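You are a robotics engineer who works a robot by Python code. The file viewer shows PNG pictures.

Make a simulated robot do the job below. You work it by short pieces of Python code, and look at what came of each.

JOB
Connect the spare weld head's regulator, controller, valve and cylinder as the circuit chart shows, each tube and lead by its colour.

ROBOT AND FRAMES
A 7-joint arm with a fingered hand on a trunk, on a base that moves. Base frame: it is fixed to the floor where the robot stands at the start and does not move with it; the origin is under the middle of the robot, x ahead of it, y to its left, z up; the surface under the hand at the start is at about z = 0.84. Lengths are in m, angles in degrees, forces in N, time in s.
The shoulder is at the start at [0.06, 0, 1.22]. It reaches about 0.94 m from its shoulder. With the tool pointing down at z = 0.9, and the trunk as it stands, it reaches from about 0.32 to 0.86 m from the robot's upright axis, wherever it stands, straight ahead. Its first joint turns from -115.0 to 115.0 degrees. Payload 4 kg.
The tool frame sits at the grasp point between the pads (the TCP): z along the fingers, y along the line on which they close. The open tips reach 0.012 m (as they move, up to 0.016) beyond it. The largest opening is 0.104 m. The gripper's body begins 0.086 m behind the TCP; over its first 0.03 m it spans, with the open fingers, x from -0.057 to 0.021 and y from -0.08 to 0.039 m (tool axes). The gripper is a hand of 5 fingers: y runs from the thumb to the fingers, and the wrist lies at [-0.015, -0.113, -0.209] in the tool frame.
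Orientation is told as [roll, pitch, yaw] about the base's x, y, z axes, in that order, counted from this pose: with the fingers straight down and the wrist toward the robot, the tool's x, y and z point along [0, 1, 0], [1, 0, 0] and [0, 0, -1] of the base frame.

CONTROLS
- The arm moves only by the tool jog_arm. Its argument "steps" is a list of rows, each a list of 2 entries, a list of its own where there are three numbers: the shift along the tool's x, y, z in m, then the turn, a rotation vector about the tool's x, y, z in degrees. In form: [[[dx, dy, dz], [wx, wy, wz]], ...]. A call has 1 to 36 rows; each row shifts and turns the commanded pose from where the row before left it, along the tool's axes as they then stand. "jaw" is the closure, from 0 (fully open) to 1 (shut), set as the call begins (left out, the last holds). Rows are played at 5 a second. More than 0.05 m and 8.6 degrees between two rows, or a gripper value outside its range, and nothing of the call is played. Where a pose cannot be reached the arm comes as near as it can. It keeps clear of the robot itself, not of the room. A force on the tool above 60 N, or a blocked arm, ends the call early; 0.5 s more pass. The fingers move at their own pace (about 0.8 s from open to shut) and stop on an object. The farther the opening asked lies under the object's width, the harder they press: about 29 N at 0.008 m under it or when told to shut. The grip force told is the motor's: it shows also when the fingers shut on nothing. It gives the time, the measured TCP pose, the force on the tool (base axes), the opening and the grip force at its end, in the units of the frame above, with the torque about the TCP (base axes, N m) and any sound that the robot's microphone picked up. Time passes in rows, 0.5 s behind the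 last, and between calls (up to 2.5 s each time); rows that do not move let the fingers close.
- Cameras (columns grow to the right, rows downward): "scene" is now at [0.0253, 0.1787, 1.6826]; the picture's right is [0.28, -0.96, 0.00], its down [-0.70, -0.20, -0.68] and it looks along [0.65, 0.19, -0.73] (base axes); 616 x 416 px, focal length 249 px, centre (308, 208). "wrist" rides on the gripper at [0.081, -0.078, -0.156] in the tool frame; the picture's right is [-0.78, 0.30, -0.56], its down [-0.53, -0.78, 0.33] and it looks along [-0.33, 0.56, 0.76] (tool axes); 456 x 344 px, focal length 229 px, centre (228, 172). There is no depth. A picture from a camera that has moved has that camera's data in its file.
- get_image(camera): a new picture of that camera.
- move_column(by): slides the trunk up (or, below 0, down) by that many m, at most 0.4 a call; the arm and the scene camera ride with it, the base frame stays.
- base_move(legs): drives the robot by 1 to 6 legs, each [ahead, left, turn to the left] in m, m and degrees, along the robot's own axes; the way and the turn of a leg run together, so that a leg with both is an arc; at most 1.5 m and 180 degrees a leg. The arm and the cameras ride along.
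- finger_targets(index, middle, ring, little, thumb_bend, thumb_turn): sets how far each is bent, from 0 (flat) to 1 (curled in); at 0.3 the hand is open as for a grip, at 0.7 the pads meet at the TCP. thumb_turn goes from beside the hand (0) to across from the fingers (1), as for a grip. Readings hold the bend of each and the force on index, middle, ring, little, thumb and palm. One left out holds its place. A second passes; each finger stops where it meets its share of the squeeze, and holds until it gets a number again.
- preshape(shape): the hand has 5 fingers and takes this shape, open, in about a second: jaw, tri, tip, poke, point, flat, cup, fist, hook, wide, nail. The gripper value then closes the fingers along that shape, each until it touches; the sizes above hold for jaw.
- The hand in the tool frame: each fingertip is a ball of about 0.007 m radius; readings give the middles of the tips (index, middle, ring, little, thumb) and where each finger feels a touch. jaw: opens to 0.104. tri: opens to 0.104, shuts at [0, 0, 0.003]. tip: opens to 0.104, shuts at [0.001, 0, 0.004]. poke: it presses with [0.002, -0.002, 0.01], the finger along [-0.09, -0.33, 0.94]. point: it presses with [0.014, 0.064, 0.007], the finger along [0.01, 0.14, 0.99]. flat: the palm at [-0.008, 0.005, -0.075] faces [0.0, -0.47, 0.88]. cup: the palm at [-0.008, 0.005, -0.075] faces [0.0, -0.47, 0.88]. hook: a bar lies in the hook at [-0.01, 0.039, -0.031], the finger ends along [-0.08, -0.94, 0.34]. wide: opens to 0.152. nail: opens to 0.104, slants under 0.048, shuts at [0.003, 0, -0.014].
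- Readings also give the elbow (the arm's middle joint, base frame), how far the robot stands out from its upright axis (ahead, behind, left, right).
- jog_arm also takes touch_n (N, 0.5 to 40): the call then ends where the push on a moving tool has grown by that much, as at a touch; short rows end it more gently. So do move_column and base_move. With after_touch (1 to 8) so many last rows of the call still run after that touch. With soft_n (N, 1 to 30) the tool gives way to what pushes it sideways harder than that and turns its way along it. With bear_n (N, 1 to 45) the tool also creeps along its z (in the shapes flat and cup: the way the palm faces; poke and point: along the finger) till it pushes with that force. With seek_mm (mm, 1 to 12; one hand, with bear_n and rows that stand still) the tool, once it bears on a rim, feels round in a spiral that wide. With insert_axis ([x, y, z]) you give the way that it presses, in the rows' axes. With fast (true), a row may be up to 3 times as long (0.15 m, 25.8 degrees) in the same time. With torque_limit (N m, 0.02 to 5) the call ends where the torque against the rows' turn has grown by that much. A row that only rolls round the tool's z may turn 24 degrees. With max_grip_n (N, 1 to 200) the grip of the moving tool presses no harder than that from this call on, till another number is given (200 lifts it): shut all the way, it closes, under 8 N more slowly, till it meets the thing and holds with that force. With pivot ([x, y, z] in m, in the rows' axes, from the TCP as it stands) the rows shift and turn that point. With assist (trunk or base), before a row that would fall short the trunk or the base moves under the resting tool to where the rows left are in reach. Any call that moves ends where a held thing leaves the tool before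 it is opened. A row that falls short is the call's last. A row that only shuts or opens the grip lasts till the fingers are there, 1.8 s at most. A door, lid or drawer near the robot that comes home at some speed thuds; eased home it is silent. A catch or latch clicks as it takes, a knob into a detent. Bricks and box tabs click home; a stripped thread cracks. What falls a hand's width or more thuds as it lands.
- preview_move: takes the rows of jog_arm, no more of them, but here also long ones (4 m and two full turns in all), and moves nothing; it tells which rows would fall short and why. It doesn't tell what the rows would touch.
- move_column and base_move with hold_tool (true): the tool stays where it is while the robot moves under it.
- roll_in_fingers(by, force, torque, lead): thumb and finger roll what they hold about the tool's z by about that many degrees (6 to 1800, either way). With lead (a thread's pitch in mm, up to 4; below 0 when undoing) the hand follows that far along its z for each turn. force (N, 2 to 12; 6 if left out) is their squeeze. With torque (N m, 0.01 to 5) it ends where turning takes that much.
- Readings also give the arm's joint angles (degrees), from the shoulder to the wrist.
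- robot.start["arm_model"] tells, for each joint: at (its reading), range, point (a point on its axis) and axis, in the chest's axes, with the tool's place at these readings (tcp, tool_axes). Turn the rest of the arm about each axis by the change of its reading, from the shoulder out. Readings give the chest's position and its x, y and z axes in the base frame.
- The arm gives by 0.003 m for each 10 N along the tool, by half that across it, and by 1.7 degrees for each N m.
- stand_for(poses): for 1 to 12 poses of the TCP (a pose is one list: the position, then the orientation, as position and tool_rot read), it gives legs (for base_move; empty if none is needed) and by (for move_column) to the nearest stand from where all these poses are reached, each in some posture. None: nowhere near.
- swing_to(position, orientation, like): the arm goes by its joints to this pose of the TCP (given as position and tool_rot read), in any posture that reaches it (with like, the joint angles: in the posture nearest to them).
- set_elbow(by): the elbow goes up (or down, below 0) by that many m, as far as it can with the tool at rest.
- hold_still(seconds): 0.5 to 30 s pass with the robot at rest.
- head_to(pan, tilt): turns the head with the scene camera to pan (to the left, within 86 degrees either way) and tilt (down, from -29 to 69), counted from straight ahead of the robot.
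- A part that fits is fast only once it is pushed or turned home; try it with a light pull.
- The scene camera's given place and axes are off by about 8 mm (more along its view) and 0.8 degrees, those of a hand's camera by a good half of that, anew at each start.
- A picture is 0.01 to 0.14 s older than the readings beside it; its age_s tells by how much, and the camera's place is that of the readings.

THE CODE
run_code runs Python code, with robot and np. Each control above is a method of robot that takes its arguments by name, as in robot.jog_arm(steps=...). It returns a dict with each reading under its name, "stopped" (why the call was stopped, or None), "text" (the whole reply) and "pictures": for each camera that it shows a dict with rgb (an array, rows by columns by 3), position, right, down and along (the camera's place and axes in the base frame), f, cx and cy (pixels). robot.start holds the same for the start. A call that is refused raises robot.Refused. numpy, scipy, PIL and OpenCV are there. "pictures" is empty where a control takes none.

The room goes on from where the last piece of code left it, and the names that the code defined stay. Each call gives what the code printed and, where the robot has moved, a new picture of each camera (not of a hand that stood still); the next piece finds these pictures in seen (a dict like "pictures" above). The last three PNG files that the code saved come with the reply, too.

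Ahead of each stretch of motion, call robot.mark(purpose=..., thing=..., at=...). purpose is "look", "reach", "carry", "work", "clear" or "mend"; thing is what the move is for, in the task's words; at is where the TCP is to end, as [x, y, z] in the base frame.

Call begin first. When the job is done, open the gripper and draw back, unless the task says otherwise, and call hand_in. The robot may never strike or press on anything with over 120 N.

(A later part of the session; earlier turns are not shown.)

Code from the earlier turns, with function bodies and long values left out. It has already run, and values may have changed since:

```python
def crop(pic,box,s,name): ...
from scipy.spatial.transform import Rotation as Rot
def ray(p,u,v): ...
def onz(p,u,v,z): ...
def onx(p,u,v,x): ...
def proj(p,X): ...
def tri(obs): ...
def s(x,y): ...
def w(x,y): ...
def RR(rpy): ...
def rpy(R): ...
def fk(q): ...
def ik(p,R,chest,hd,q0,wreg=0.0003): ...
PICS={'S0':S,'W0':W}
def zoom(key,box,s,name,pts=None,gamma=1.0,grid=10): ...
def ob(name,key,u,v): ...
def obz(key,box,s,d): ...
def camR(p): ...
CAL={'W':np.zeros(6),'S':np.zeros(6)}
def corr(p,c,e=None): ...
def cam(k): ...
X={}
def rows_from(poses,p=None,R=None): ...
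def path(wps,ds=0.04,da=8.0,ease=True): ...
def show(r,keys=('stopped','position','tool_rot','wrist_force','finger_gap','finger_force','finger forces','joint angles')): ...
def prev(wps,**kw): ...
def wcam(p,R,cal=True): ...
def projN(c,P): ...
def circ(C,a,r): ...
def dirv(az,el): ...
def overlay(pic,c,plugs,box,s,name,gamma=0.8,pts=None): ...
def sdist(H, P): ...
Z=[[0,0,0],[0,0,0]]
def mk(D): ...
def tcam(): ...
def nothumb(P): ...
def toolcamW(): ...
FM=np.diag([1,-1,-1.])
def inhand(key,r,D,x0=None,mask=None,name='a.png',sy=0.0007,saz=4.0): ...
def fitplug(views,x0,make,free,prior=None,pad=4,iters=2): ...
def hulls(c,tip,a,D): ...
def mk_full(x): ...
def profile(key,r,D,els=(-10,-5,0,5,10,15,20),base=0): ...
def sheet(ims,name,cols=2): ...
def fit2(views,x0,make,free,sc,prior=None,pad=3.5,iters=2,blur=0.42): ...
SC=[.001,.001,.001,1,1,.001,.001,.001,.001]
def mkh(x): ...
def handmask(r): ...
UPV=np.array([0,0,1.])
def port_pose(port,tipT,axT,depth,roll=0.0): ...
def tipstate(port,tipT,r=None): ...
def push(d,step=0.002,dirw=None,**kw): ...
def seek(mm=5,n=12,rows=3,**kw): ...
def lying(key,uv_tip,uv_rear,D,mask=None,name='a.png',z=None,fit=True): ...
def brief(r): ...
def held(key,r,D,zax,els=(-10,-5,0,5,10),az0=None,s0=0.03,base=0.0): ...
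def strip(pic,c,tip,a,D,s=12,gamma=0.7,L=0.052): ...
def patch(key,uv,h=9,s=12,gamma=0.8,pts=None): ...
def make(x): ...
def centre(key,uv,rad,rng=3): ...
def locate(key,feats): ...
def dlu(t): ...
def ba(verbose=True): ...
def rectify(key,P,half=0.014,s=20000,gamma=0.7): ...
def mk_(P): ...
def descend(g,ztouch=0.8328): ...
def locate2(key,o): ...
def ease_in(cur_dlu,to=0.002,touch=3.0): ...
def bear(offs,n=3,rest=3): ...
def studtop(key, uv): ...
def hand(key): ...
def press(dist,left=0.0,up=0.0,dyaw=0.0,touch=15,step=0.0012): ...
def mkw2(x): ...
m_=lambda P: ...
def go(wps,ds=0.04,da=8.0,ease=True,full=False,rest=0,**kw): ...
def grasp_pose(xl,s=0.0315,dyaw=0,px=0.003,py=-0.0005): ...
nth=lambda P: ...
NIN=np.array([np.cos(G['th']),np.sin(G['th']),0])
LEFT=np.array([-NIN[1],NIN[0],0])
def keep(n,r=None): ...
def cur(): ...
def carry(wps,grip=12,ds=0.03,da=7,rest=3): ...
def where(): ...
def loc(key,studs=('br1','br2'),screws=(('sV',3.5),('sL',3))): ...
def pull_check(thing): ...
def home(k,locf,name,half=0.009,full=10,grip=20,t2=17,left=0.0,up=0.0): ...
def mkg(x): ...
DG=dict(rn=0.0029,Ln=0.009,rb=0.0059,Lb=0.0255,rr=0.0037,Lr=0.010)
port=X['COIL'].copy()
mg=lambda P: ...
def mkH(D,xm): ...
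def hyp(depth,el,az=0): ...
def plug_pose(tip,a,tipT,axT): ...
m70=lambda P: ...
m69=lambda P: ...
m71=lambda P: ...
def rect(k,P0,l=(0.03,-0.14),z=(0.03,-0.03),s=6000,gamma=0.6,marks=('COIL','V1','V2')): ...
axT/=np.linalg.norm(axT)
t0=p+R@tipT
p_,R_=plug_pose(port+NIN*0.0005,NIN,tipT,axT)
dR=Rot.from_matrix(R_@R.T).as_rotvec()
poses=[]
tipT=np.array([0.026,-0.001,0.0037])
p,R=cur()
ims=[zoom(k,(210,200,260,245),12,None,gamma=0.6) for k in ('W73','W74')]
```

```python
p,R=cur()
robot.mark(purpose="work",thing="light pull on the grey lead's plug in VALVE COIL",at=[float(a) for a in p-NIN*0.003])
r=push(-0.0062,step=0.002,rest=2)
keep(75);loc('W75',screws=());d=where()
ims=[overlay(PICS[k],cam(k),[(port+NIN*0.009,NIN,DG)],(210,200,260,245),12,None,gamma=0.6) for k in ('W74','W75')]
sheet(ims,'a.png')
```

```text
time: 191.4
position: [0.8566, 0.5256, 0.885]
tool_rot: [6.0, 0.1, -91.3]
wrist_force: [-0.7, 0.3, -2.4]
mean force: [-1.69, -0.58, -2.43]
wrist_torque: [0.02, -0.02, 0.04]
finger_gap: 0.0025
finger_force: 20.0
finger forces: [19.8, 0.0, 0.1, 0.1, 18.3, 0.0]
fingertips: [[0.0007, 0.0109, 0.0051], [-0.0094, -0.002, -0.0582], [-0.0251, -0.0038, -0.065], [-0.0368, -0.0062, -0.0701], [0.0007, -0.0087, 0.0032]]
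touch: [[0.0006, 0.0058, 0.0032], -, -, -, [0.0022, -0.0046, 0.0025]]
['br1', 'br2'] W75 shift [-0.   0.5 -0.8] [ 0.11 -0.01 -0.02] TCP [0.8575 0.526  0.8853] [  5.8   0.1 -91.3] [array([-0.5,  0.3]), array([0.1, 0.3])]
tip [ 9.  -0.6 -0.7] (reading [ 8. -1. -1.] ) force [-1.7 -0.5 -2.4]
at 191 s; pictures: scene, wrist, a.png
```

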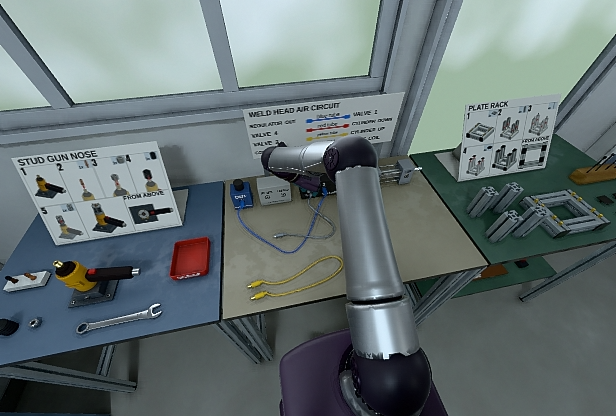

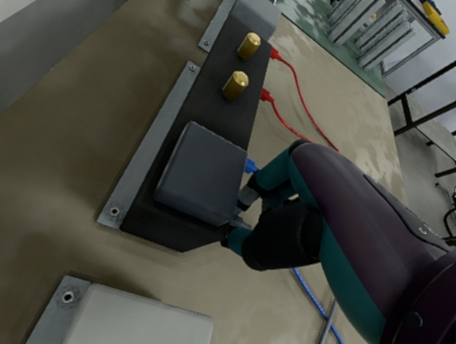

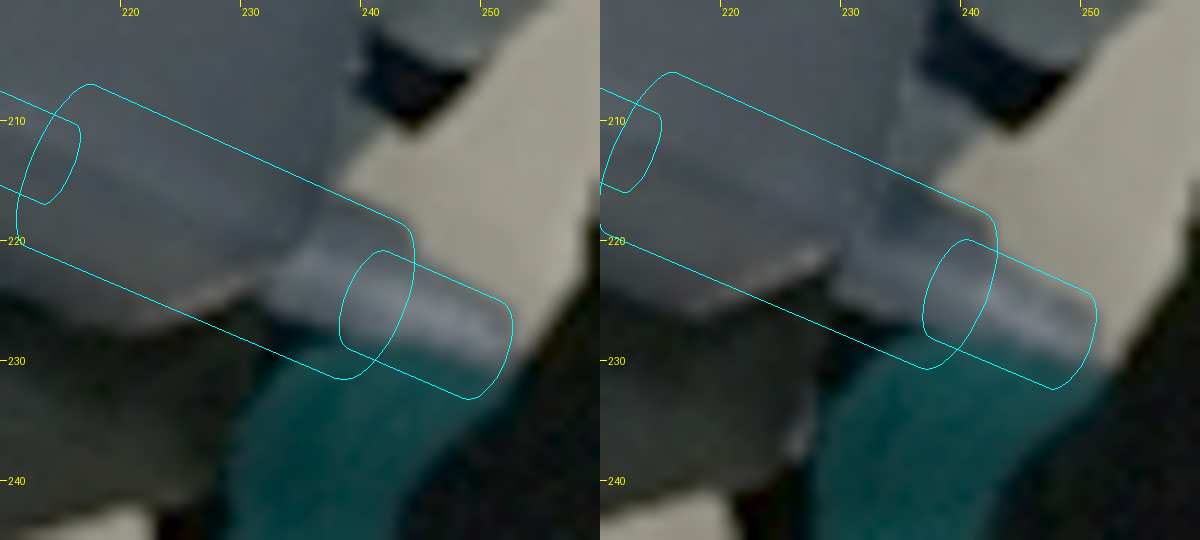

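```python
r=push(-0.004,step=0.002,rest=2)
keep(76);loc('W76',screws=());d=where()
ims=[overlay(PICS[k],cam(k),[(port+NIN*0.009,NIN,DG)],(210,200,260,245),12,None,gamma=0.6) for k in ('W75','W76')]
sheet(ims,'a.png')
zoom('S76',(230,185,350,275),9,'b.png',gamma=0.7);
```

```text
time: 192.3
position: [0.8548, 0.5256, 0.8873]
tool_rot: [6.1, 0.1, -91.2]
wrist_force: [4.7, 0.0, -3.7]
mean force: [5.13, 1.38, -3.13]
wrist_torque: [0.0, 0.03, 0.09]
finger_gap: 0.0025
finger_force: 20.0
finger forces: [19.0, 0.1, 0.0, 0.1, 19.0, 0.0]
fingertips: [[0.001, 0.0092, 0.0052], [-0.0094, -0.002, -0.0582], [-0.0251, -0.0038, -0.065], [-0.0368, -0.0062, -0.0701], [0.0021, -0.0093, 0.0033]]
touch: [[0.0005, 0.0057, 0.003], -, -, -, [0.0037, -0.0052, 0.0017]]
['br1', 'br2'] W76 shift [ 0.4  0.3 -0.6] [ 0.09 -0.03  0.03] TCP [0.8558 0.5266 0.8862] [  6.    0.2 -91.1] [array([-0.4,  0. ]), array([-0.2,  0.2])]
tip [7.3 0.2 0.3] (reading [ 6.2 -0.8  1.4] ) force [ 5.2  1.  -3.1]
at 192 s; pictures: scene, wrist, a.png, b.png
```

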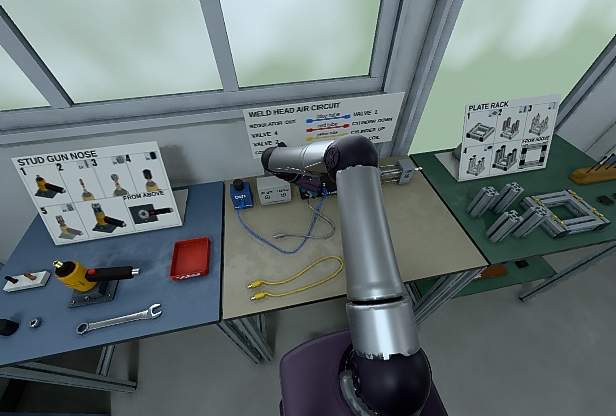

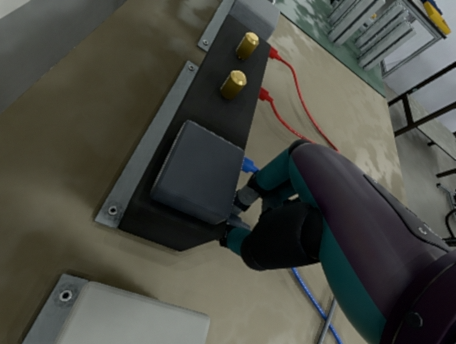

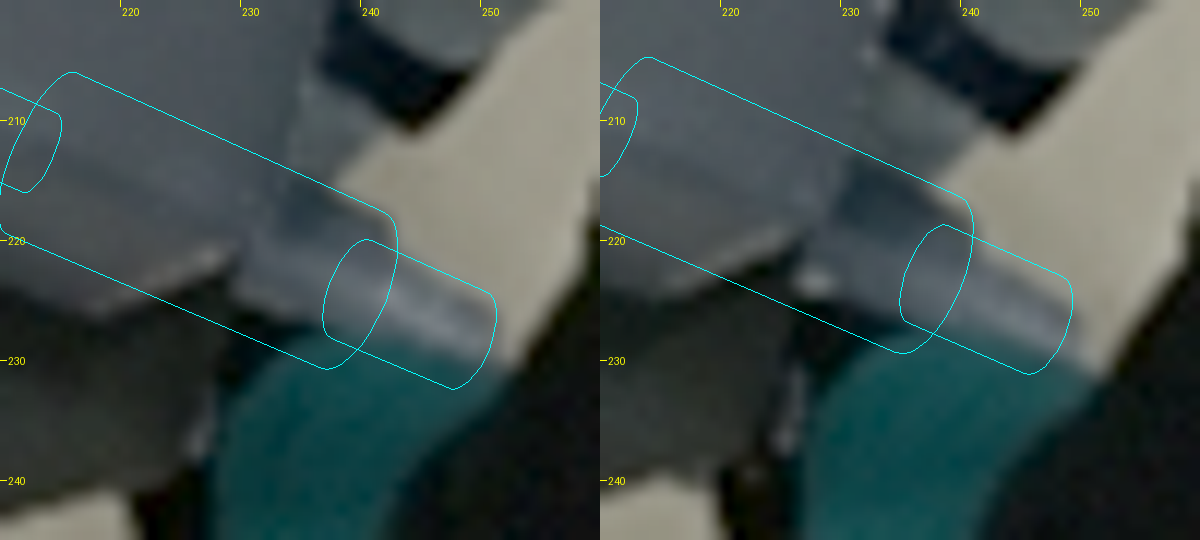

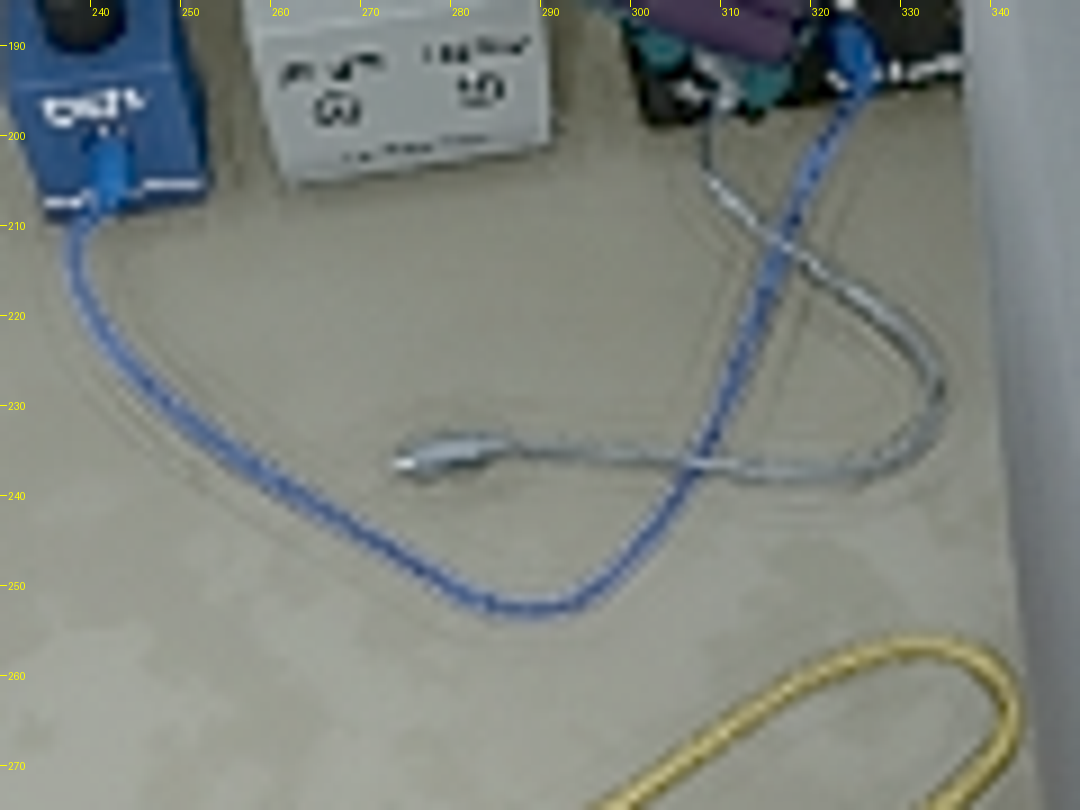

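```python
cS=cam('S76')
t=onz(cS,273.6,236.6,0.846);b=onz(cS,286,234.4,0.846);az=np.degrees(np.arctan2(*(t-b)[[1,0]]));print(t,b,az,np.linalg.norm(t-b))
for uv in ((265,241),(272,246),(280,251),(288,252.5),(296,250),(307,236.5)): print(uv,onz(cS,*uv,0.843))
print({k:np.round(v,4) for k,v in X.items()})
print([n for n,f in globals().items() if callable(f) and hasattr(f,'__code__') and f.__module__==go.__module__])
sheet([rect(k,X['HEAD'],l=(0.11,-0.06),z=(0.06,-0.02),s=4000,marks=('HEAD','FEED')) for k in ('W3','W40','W50','W41','S1','S76')],'a.png',cols=2)
```

```text
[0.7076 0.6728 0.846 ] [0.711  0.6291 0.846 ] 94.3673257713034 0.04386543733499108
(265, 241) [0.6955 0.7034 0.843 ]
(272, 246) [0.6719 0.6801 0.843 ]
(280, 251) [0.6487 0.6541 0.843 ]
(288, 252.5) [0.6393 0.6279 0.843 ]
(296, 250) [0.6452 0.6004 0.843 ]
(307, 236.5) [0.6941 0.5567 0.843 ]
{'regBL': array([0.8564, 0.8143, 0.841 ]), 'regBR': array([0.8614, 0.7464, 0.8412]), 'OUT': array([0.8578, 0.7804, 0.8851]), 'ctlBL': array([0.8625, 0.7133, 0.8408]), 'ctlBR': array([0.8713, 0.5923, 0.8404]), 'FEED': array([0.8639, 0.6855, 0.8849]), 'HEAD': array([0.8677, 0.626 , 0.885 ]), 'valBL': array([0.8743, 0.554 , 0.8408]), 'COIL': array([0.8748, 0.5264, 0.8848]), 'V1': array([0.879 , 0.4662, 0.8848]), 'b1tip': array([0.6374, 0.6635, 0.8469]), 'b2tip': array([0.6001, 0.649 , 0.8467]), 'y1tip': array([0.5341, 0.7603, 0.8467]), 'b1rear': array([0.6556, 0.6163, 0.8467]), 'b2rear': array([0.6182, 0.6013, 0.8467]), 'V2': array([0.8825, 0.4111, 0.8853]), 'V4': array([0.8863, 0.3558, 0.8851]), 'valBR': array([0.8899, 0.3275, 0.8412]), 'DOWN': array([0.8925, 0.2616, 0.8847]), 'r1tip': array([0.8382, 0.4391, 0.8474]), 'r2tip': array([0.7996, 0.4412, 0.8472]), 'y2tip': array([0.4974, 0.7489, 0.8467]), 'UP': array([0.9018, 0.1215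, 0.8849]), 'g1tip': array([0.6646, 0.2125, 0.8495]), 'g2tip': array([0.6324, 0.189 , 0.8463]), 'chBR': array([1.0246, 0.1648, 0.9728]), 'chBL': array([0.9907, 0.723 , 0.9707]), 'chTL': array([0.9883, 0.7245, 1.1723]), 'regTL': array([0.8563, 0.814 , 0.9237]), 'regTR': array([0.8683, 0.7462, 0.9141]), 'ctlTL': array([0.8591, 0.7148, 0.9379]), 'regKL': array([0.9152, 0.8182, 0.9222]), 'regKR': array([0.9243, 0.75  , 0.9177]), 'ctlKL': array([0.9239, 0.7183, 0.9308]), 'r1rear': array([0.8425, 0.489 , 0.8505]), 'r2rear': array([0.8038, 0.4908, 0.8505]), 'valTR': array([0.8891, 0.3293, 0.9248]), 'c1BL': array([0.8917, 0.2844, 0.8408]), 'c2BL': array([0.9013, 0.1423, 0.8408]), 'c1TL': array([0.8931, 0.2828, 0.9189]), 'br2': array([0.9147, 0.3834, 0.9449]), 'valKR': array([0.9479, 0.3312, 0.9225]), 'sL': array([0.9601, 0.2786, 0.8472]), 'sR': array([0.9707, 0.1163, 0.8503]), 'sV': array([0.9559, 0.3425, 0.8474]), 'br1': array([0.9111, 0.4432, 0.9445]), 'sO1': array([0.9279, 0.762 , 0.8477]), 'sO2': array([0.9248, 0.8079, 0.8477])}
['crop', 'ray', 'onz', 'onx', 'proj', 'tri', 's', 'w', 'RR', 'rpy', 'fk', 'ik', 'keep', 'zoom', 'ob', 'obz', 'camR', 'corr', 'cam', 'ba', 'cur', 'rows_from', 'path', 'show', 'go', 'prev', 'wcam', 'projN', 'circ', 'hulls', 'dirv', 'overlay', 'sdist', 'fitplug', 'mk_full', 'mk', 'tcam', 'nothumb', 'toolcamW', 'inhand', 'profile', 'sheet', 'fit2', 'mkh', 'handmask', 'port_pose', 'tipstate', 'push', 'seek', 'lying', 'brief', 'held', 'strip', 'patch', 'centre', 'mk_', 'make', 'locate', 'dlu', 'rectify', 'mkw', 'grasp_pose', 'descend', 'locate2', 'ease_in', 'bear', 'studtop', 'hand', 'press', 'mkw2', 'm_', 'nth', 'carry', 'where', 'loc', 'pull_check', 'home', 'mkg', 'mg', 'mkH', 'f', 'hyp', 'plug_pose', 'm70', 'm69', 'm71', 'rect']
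at 192 s; pictures: a.png
```

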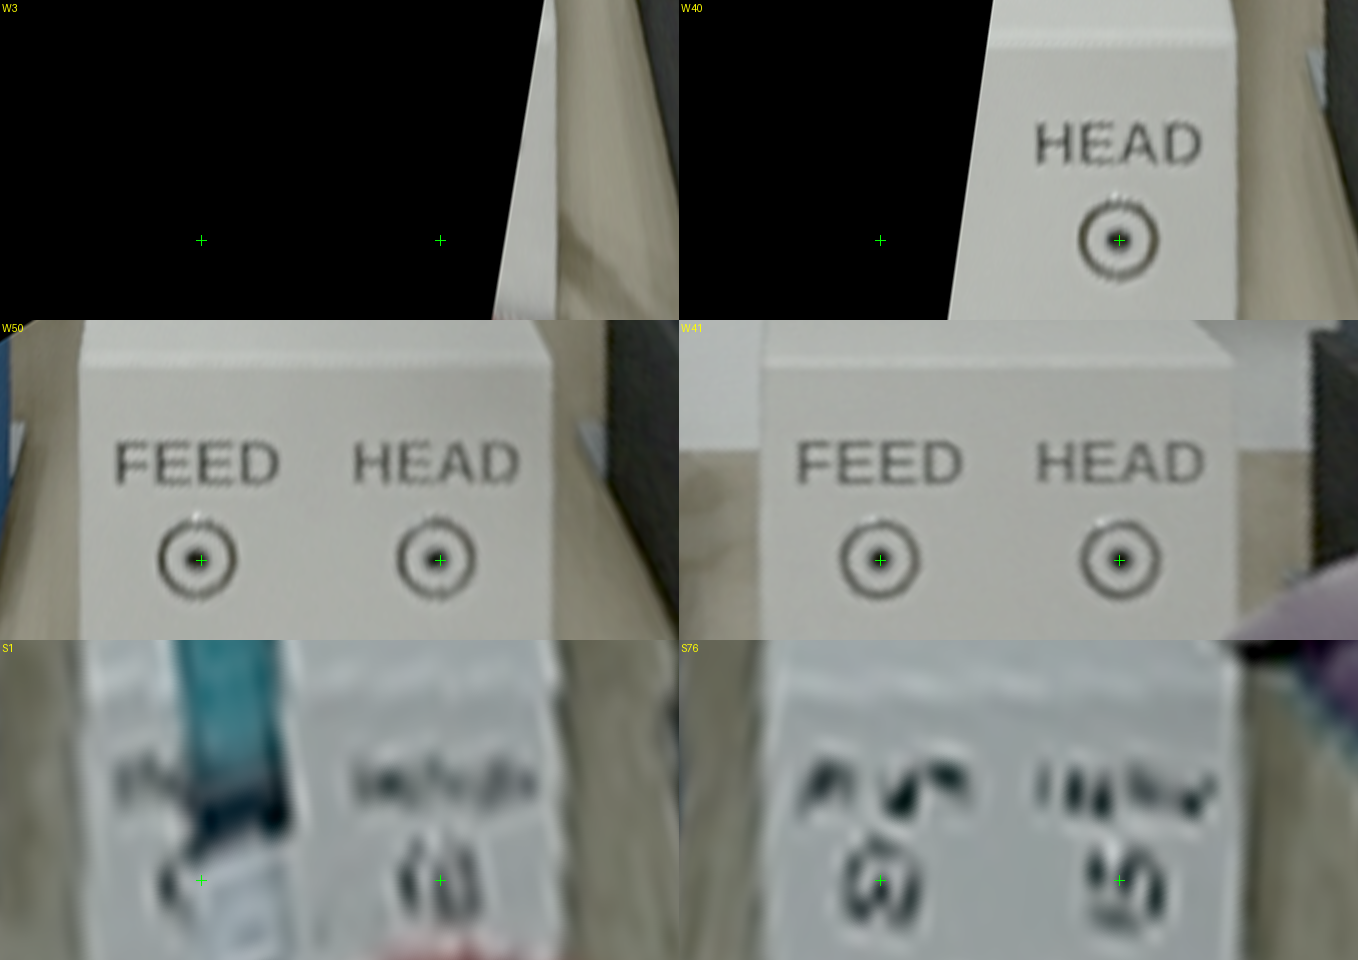

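```python
def lean_ax(lean,az=3.0):
    return np.array([np.cos(np.radians(lean))*np.cos(np.radians(az)),-np.sin(np.radians(az))*np.cos(np.radians(lean)),np.sin(np.radians(lean))])
axN=lean_ax(12,3.0);gT=np.array([0.003,-0.001,-0.014]);tipN=gT+0.027*axN
pg,Rg=plug_pose(t,dirv(az,0),tipN,axN);print(pg,rpy(Rg))
p,R=cur()
wps=[(p+[-0.004,0,0.024],R),(p+[-0.05,0.03,0.04],[7,0,-72]),(pg+[0,0,0.048],Rg)]
prev(wps)
robot.mark(purpose="clear",thing="grey lead's plug in VALVE COIL",at=[float(a) for a in wps[0][0]])
r=robot.jog_arm(steps=[Z],jaw=0.76)
robot.mark(purpose="reach",thing="grey lead's second plug",at=[float(a) for a in pg])
r=go(wps)
r=brief(robot.preshape(shape='nail'))
keep(77)
```

```text
[0.7107 0.6459 0.8317] [12.016   0.      1.4329]
14 every row is in reach
fingertips at the last pose, as now bent (base frame): [[0.716, 0.648, 0.876], [0.706, 0.625, 0.935], [0.704, 0.608, 0.939], [0.702, 0.595, 0.941], [0.697, 0.648, 0.878]]
14 rows stopped: None | position: [0.7087, 0.6452, 0.88] | tool_rot: [11.7, 0.2, 1.2] | wrist_force: [0.0, 0.2, 0.1] | finger_gap: 0.027 | finger_force: 0.1 | finger forces: [0.0, 0.1, 0.0, 0.1, 0.0, 0.1] | joint angles: [19.8, 44.5, 38.2, 117.4, -129.7, 24.2, 133.1]
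time: 200.1
position: [0.7085, 0.6456, 0.8805]
tool_rot: [11.6, 0.1, 1.2]
wrist_force: [0.3, 0.2, -1.2]
wrist_torque: [-0.01, 0.04, 0.01]
finger_gap: 0.0988
finger_force: 0.0
finger forces: [0.0, 0.0, 0.0, 0.0, 0.0, 0.0]
fingertips: [[0.0002, 0.0578, 0.0022], [-0.0092, -0.0044, -0.0471], [-0.0253, -0.0071, -0.0563], [-0.0362, -0.0076, -0.0616], [-0.0008, -0.06, 0.0028]]
at 200 s; pictures: scene, wrist
```

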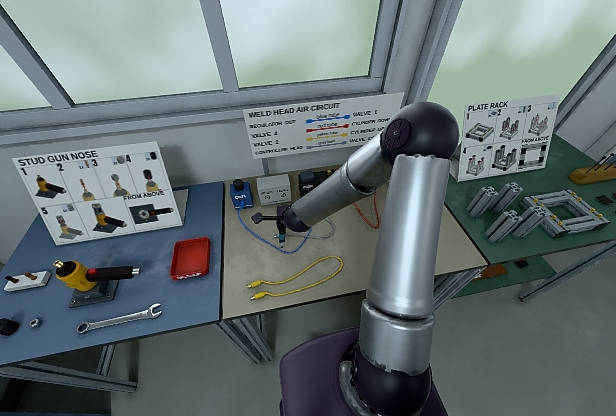

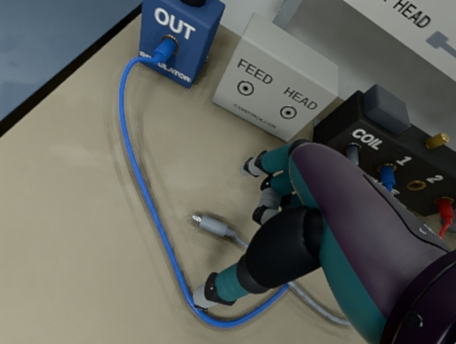

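```python
c0=corr(PICS['W77'],CAL['W']);o=[]
for n,rad in (('HEAD',8),('FEED',8),('V2',8)):
    pr=proj(c0,X[n]);c_,q=centre('W77',pr,rad);print(n,pr,c_,q);o.append((n,c_,0.5))
ims=[zoom('W77',(230,70,310,130),7,None,pts=[x[1] for x in o]),zoom('W77',(180,195,260,255),7,None,gamma=0.8)]
sheet(ims,'a.png')
```

```text
HEAD [288.805  113.1357] [288.305  112.7607] 0.9485216427544211
FEED [246.6057  89.0774] [245.6057  88.3274] 0.9606331163572084
V2 [416.1986 185.5436] [416.0736 185.5436] 0.7809207931029971
at 200 s; pictures: a.png
```

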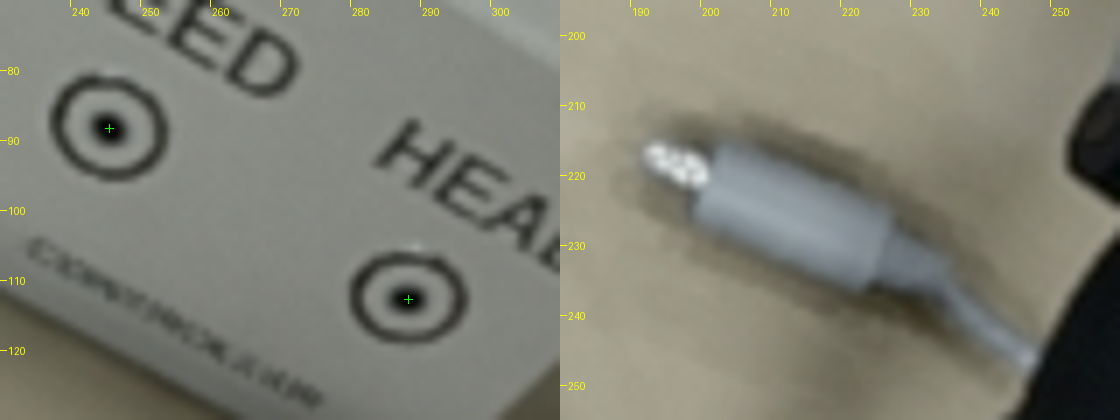

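```python
locate2('W77',o);c=cam('W77')
t=onz(c,192.3,217.2,0.8459);b=onz(c,234,235,0.8459);az=np.degrees(np.arctan2(*(t-b)[[1,0]]));print(t,b,az,np.linalg.norm(t-b))
xl,c_=fit2([(PICS['W77'],c,None)],np.r_[t,az,0],mk(DG),[0,1,3],SC);print(xl,c_)
x2,c_=fit2([(PICS['W77'],c,None)],xl,mk(DG),[0,1,2,3,4],SC);print(x2,c_)
overlay(PICS['W77'],c,[mk(DG)(xl)],(185,205,245,250),16,'a.png')
for uv in ((170,262),(185,295),(200,315),(225,325),(255,313)): print(uv,onz(c,*uv,0.843))
pg,Rg=plug_pose(xl[:3],dirv(xl[3],0),tipN,axN);print(pg,rpy(Rg))
```

```text
W77 shift [ 0.3 -0.7 -0.3] [-0.03  0.01 -0.02] TCP [0.7083 0.6469 0.8799] [11.8  0.   1.2] [array([ 0., -0.]), array([0.4, 0.3]), array([-0.2, -0.2])]
[0.7089 0.6739 0.8459] [0.7118 0.6291 0.8459] 93.7138312150728 0.04488711003882948
[ 0.7094  0.6736  0.8459 94.1145  0.    ] 786.598778807607
[  0.7115   0.6728   0.8392  90.7084 -10.1681] 712.9998332912705
(170, 262) [0.6659 0.6746 0.843 ]
(185, 295) [0.648  0.6518 0.843 ]
(200, 315) [0.6393 0.634  0.843 ]
(225, 325) [0.6398 0.6107 0.843 ]
(255, 313) [0.6571 0.5865 0.843 ]
[0.7124 0.6467 0.8316] [12.016   0.      1.1802]
at 200 s; pictures: a.png
```

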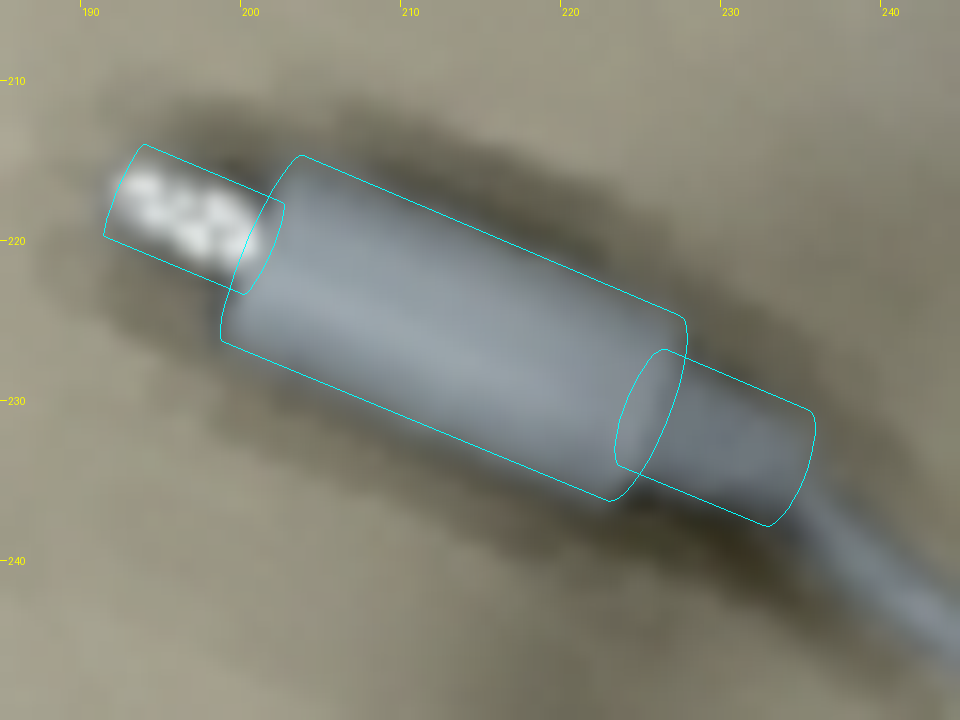

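```python
def descend2(pg,Rg,ztouch,jaw=None):
    p,R=cur();top=np.r_[pg[:2],ztouch+0.004];n=max(2,int(np.ceil(np.linalg.norm(top-p)/0.005)));k=max(1,n-2)
    dR=Rot.from_matrix(Rg@R.T).as_rotvec();poses=[]
    for i in range(1,n+1):
        f_=min(1,i/k);poses.append((np.r_[p[:2]+(top[:2]-p[:2])*f_,p[2]+(top[2]-p[2])*i/n],Rot.from_rotvec(dR*f_).as_matrix()@R))
    poses+=[(top-[0,0,0.002*i],Rg) for i in range(1,7)]
    kw={} if jaw is None else dict(jaw=jaw)
    return brief(robot.jog_arm(steps=rows_from(poses),touch_n=3,**kw))
r=descend2(pg,Rg,0.8328,jaw=0.77)
keep(78);c=cam('W78');print(cur()[0])
overlay(PICS['W78'],c,[mk(DG)(xl)],(180,170,290,280),9,'a.png');
```

```text
time: 203.4
position: [0.7115, 0.6455, 0.8332]
tool_rot: [11.6, 0.1, 1.2]
wrist_force: [0.1, -0.7, 1.9]
wrist_torque: [0.02, 0.0, -0.03]
finger_gap: 0.0237
finger_force: 0.0
finger forces: [0.9, 0.0, 0.0, 0.1, 0.6, 0.1]
fingertips: [[0.0028, 0.0184, -0.0139], [-0.0092, -0.0044, -0.0471], [-0.0255, -0.0062, -0.0548], [-0.0362, -0.0076, -0.0616], [0.0034, -0.0205, -0.0156]]
touch: [[-0.0002, 0.0171, -0.0072], -, -, -, [-0.0019, -0.0224, -0.0068]]
stopped in row 14: the force on the tool changed by as much as was asked; the commanded pose now lies on the row's line, as far along as the tool got
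[0.7128 0.6469 0.8326]
at 203 s; pictures: scene, wrist, a.png
```

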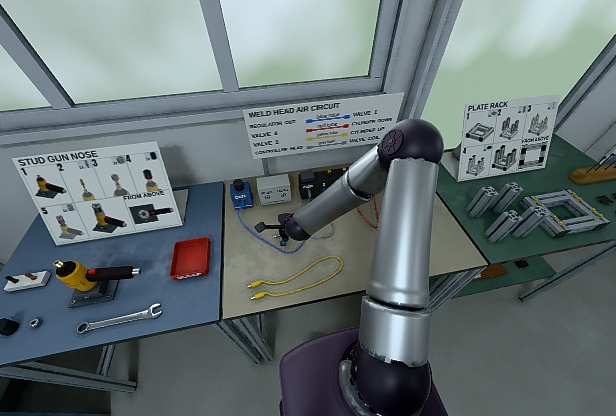

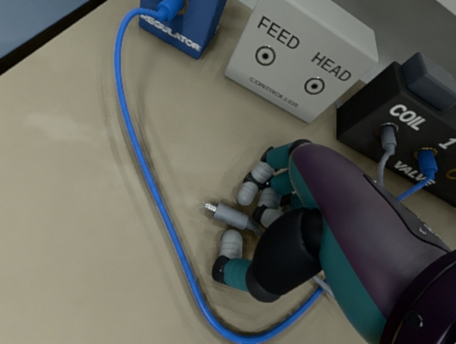

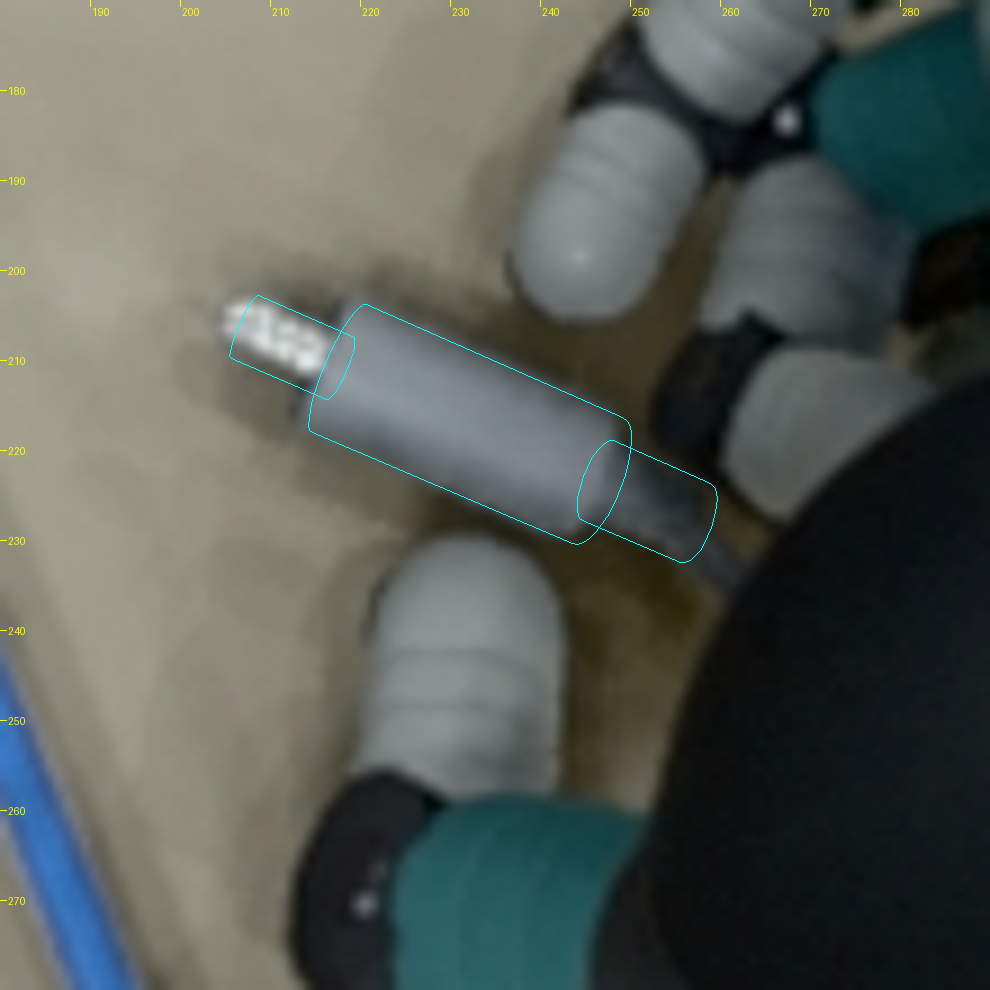

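```python
p,R=cur()
r=brief(robot.jog_arm(steps=[Z]*2,jaw=1.0,max_grip_n=7,bear_n=3,insert_axis=[float(a) for a in R.T@-UPV]))
keep(79);c=cam('W79')
o=[(n,centre('W79',proj(c,X[n]),8)[0],0.5) for n in ('HEAD','FEED')];p,R=locate2('W79',o);c=cam('W79')
m79=lambda P:(np.hypot(P[:,0]-241,P[:,1]-206)>10)&(np.hypot(P[:,0]-234,P[:,1]-231)>11)&(P[:,0]<248)
x,c_=fit2([(PICS['W79'],c,m79)],xl,mk(DG),[0,1,3],SC);t,a,_=mk(DG)(x);print(x,c_,R.T@(t-p),R.T@a)
overlay(PICS['W79'],c,[mk(DG)(x)],(190,180,270,260),12,'a.png');
```

```text
time: 204.9
position: [0.7111, 0.6458, 0.8328]
tool_rot: [11.6, 0.1, 1.2]
wrist_force: [0.9, 0.9, 2.1]
mean force: [0.17, -0.18, 2.34]
wrist_torque: [-0.04, 0.0, -0.02]
finger_gap: 0.0071
finger_force: 3.9
finger forces: [7.7, 0.0, 0.0, 0.0, 5.9, 0.0]
fingertips: [[0.0039, 0.0092, -0.0144], [-0.009, -0.0038, -0.0507], [-0.025, -0.0063, -0.058], [-0.0362, -0.0078, -0.0649], [0.0027, -0.0128, -0.0163]]
touch: [[0.0028, 0.0058, -0.0117], -, -, -, [0.0026, -0.0069, -0.0139]]
W79 shift [ 0.  -0.6 -0.1] [-0.04  0.02 -0.08] TCP [0.7125 0.6464 0.8322] [11.7 -0.   1.2] [array([-0.2, -0.1]), array([0.4, 0.2])]
[ 0.7094  0.6738  0.8459 97.1326  0.    ] 605.4300251843381 [ 0.0296 -0.0025 -0.0079] [ 0.974  -0.1029  0.2019]
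at 205 s; pictures: scene, wrist, a.png
```

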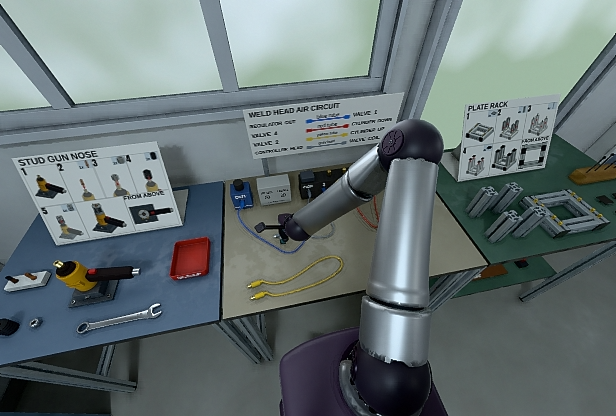

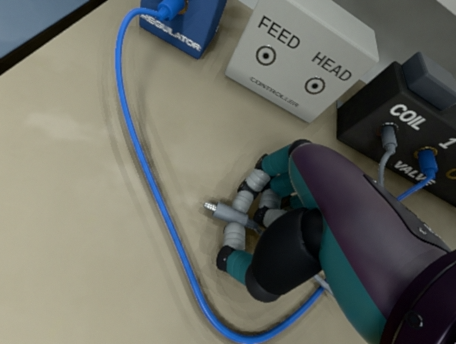

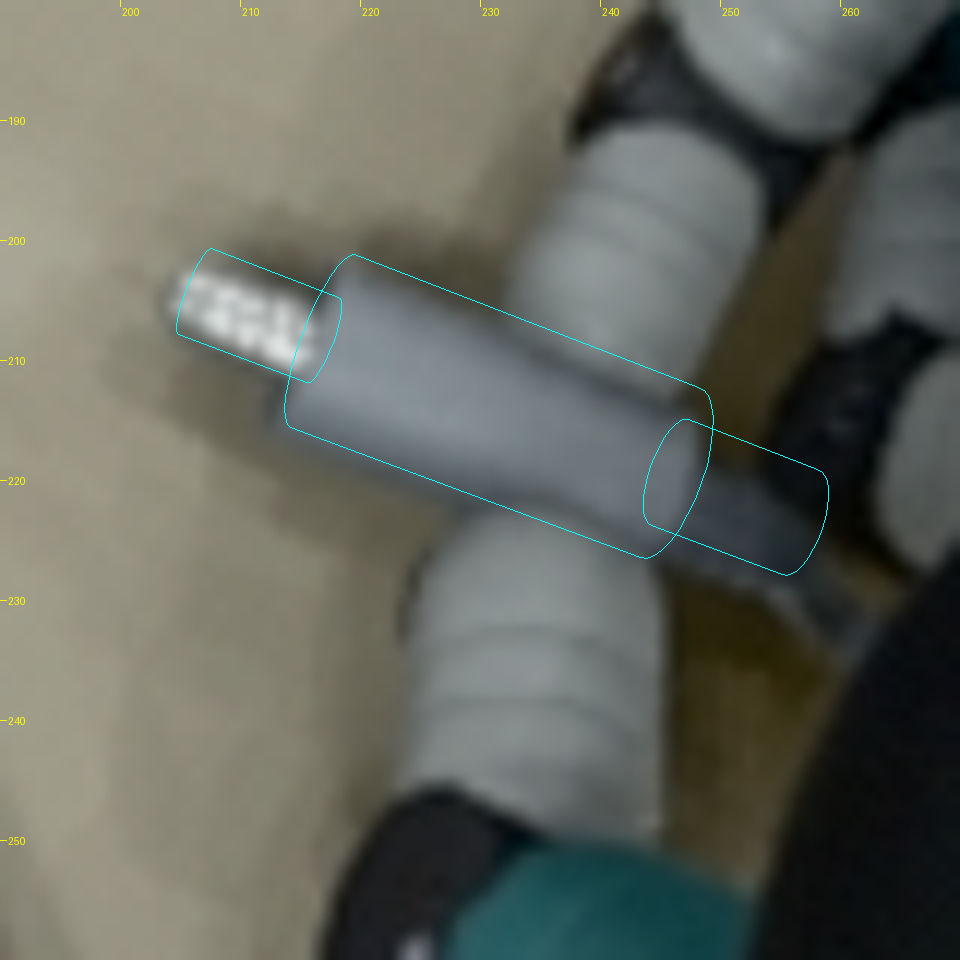

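```python
port=X['HEAD'].copy();port[2]=0.885;D_=DG
tipT=np.array([0.0297,-0.0032,-0.0079]);axT=lean_ax(11.7,3.0)
robot.mark(purpose="carry",thing="grey lead's second plug to CONTROLLER HEAD",at=[float(a) for a in port_pose(port,tipT,axT,0.009)[0]])
p,R=cur()
r=brief(robot.jog_arm(steps=rows_from([(p+[0,0,0.008],R),(p+[0,0,0.016],R),(p+[0,0,0.024],R)]),max_grip_n=14))
keep(80)
ims=[zoom(k,(195,185,265,245),8.5,None,gamma=0.7) for k in ('W79','W80')]
sheet(ims,'a.png')
```

```text
time: 206.1
position: [0.7119, 0.6469, 0.8572]
tool_rot: [11.6, 0.1, 1.1]
wrist_force: [0.7, 0.3, 0.5]
wrist_torque: [-0.01, 0.0, 0.01]
finger_gap: 0.0068
finger_force: 6.8
finger forces: [6.0, 0.0, 0.0, 0.0, 6.1, 0.1]
fingertips: [[0.0039, 0.0092, -0.0144], [-0.0081, -0.0026, -0.058], [-0.0248, -0.0054, -0.0651], [-0.0382, -0.0051, -0.0702], [0.003, -0.0139, -0.0151]]
touch: [[0.004, 0.0041, -0.0138], -, -, -, [0.0032, -0.007, -0.0148]]
at 206 s; pictures: scene, wrist, a.png
```

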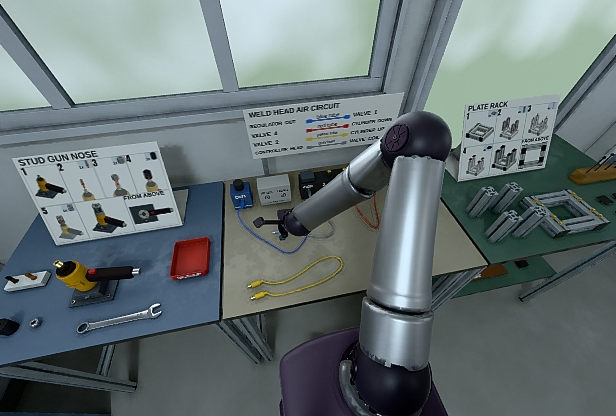

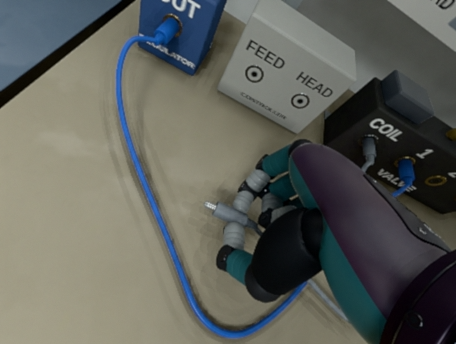

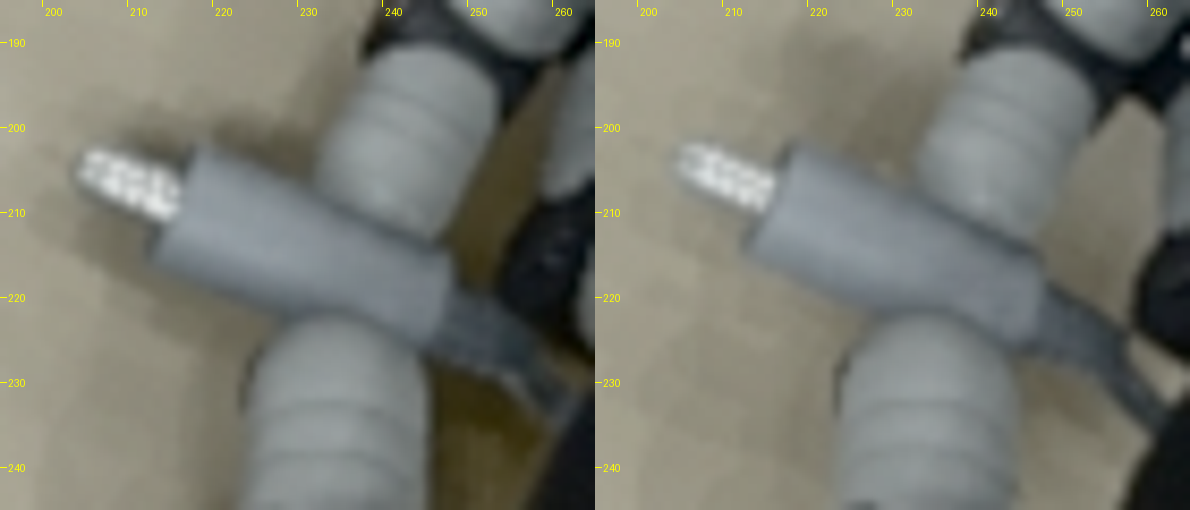

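```python
r=brief(robot.jog_arm(steps=[Z]*2,jaw=1.0,max_grip_n=12))
keep(81)
ims=[zoom(k,(195,185,265,245),8.5,None,gamma=0.7) for k in ('W80','W81')]
sheet(ims,'a.png')
```

```text
time: 206.6
position: [0.712, 0.6469, 0.8572]
tool_rot: [11.6, 0.1, 1.2]
wrist_force: [0.1, 0.7, 0.2]
mean force: [-0.05, 0.08, -0.03]
wrist_torque: [-0.02, -0.03, 0.03]
finger_gap: 0.0068
finger_force: 5.6
finger forces: [5.9, 0.1, 0.1, 0.1, 6.1, 0.1]
fingertips: [[0.0039, 0.0092, -0.0144], [-0.0081, -0.0026, -0.058], [-0.0253, -0.0041, -0.0649], [-0.0371, -0.0044, -0.0708], [0.003, -0.0139, -0.0151]]
touch: [[0.0043, 0.0042, -0.0139], -, -, -, [0.0027, -0.0078, -0.0154]]
at 207 s; pictures: scene, wrist, a.png
```

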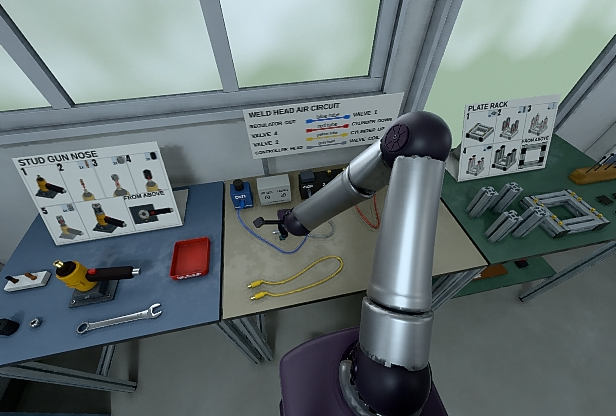

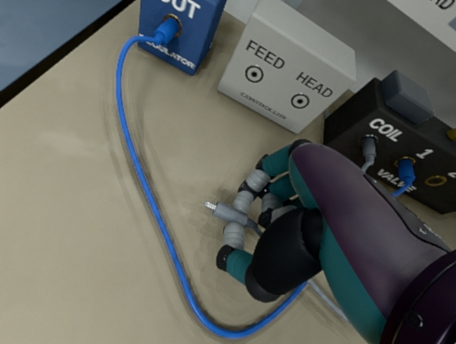

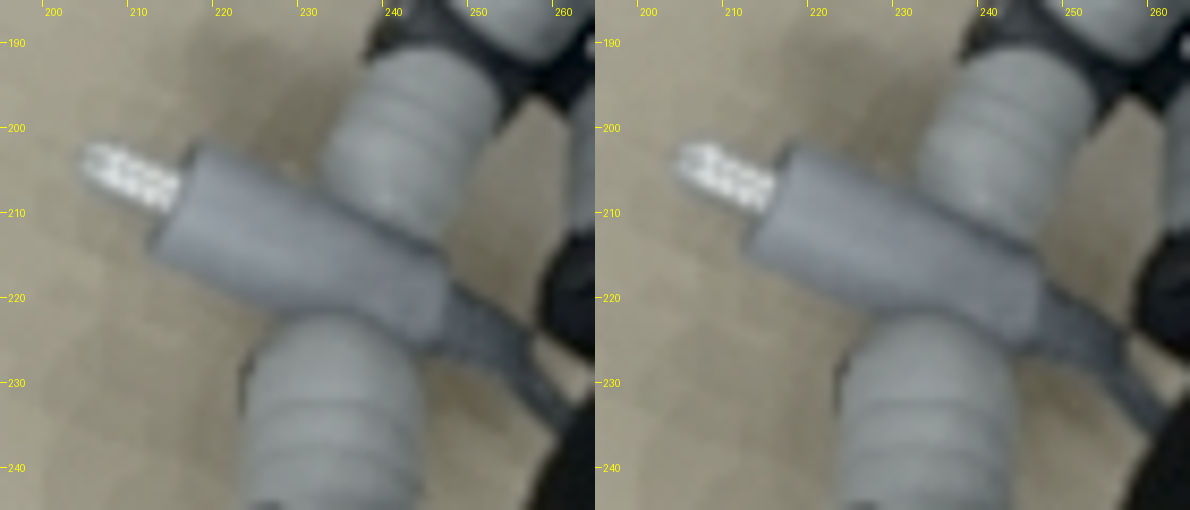

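```python
p_,R_=port_pose(port,tipT,axT,-0.028);print(p_,rpy(R_))
p,R=cur()
wps=[(np.array([0.745,0.640,0.876]),[11.7,0,-35]),(p_+[-0.02,0,0.002],[11.7,0,rpy(R_)[2]+7]),(p_,R_)]
prev(wps,ds=0.03,da=7)
r=go(wps,ds=0.03,da=7,rest=2,full=True)
keep(82)
```

```text
[0.8124 0.6204 0.8712] [ 11.7156   0.     -89.0933]
14 every row is in reach
fingertips at the last pose, as now bent (base frame): [[0.812, 0.61, 0.885], [0.791, 0.622, 0.926], [0.773, 0.622, 0.929], [0.76, 0.623, 0.933], [0.811, 0.632, 0.886]]
time: 209.9
position: [0.8113, 0.6202, 0.8697]
tool_rot: [11.7, 0.2, -88.8]
wrist_force: [0.1, -0.1, -0.2]
mean force: [0.44, -0.11, 0.25]
wrist_torque: [0.0, -0.01, 0.01]
finger_gap: 0.0065
finger_force: 4.8
finger forces: [4.7, 0.0, 0.0, 0.0, 4.8, 0.0]
fingertips: [[0.0039, 0.0092, -0.0144], [-0.0094, -0.0029, -0.058], [-0.0253, -0.0041, -0.0649], [-0.0371, -0.0063, -0.0705], [0.003, -0.0139, -0.0151]]
touch: [[0.0036, 0.004, -0.0144], -, -, -, [0.0024, -0.007, -0.0155]]
at 210 s; pictures: scene, wrist
```

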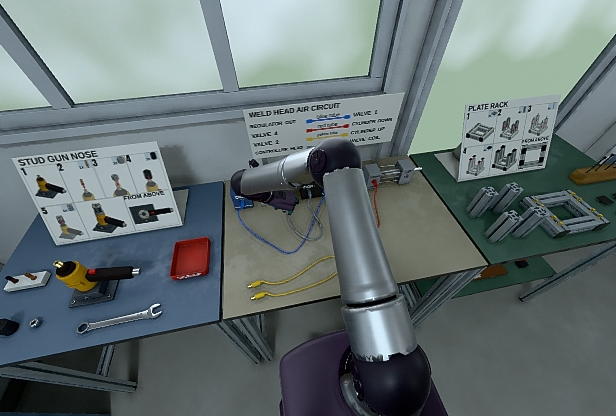

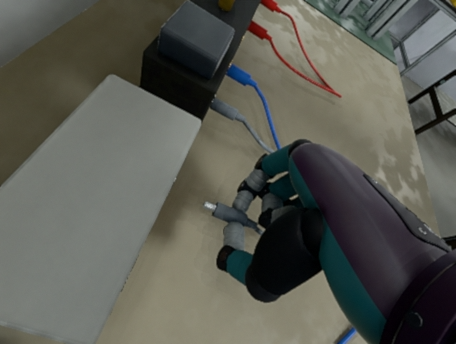

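```python
c=cam('W82');print(dlu(c['position']))
ring=[X['HEAD']+0.0095*(np.cos(a)*LEFT+np.sin(a)*UPV) for a in np.radians([0,90,180,270])]
ring2=[X['FEED']+0.0095*(np.cos(a)*LEFT+np.sin(a)*UPV) for a in np.radians([0,90,180,270])]
ims=[zoom('W82',(150,165,210,225),10,None,gamma=0.9,pts=ring+[X['HEAD']]),zoom('W82',(100,250,160,310),10,None,gamma=0.9,pts=ring2+[X['FEED']]),zoom('W81',(197,185,265,245),8.8,None,gamma=0.7),zoom('W82',(197,185,265,245),8.8,None,gamma=0.7)]
sheet(ims,'a.png')
```

```text
[  0.6  70.7 159.6]
at 210 s; pictures: a.png
```

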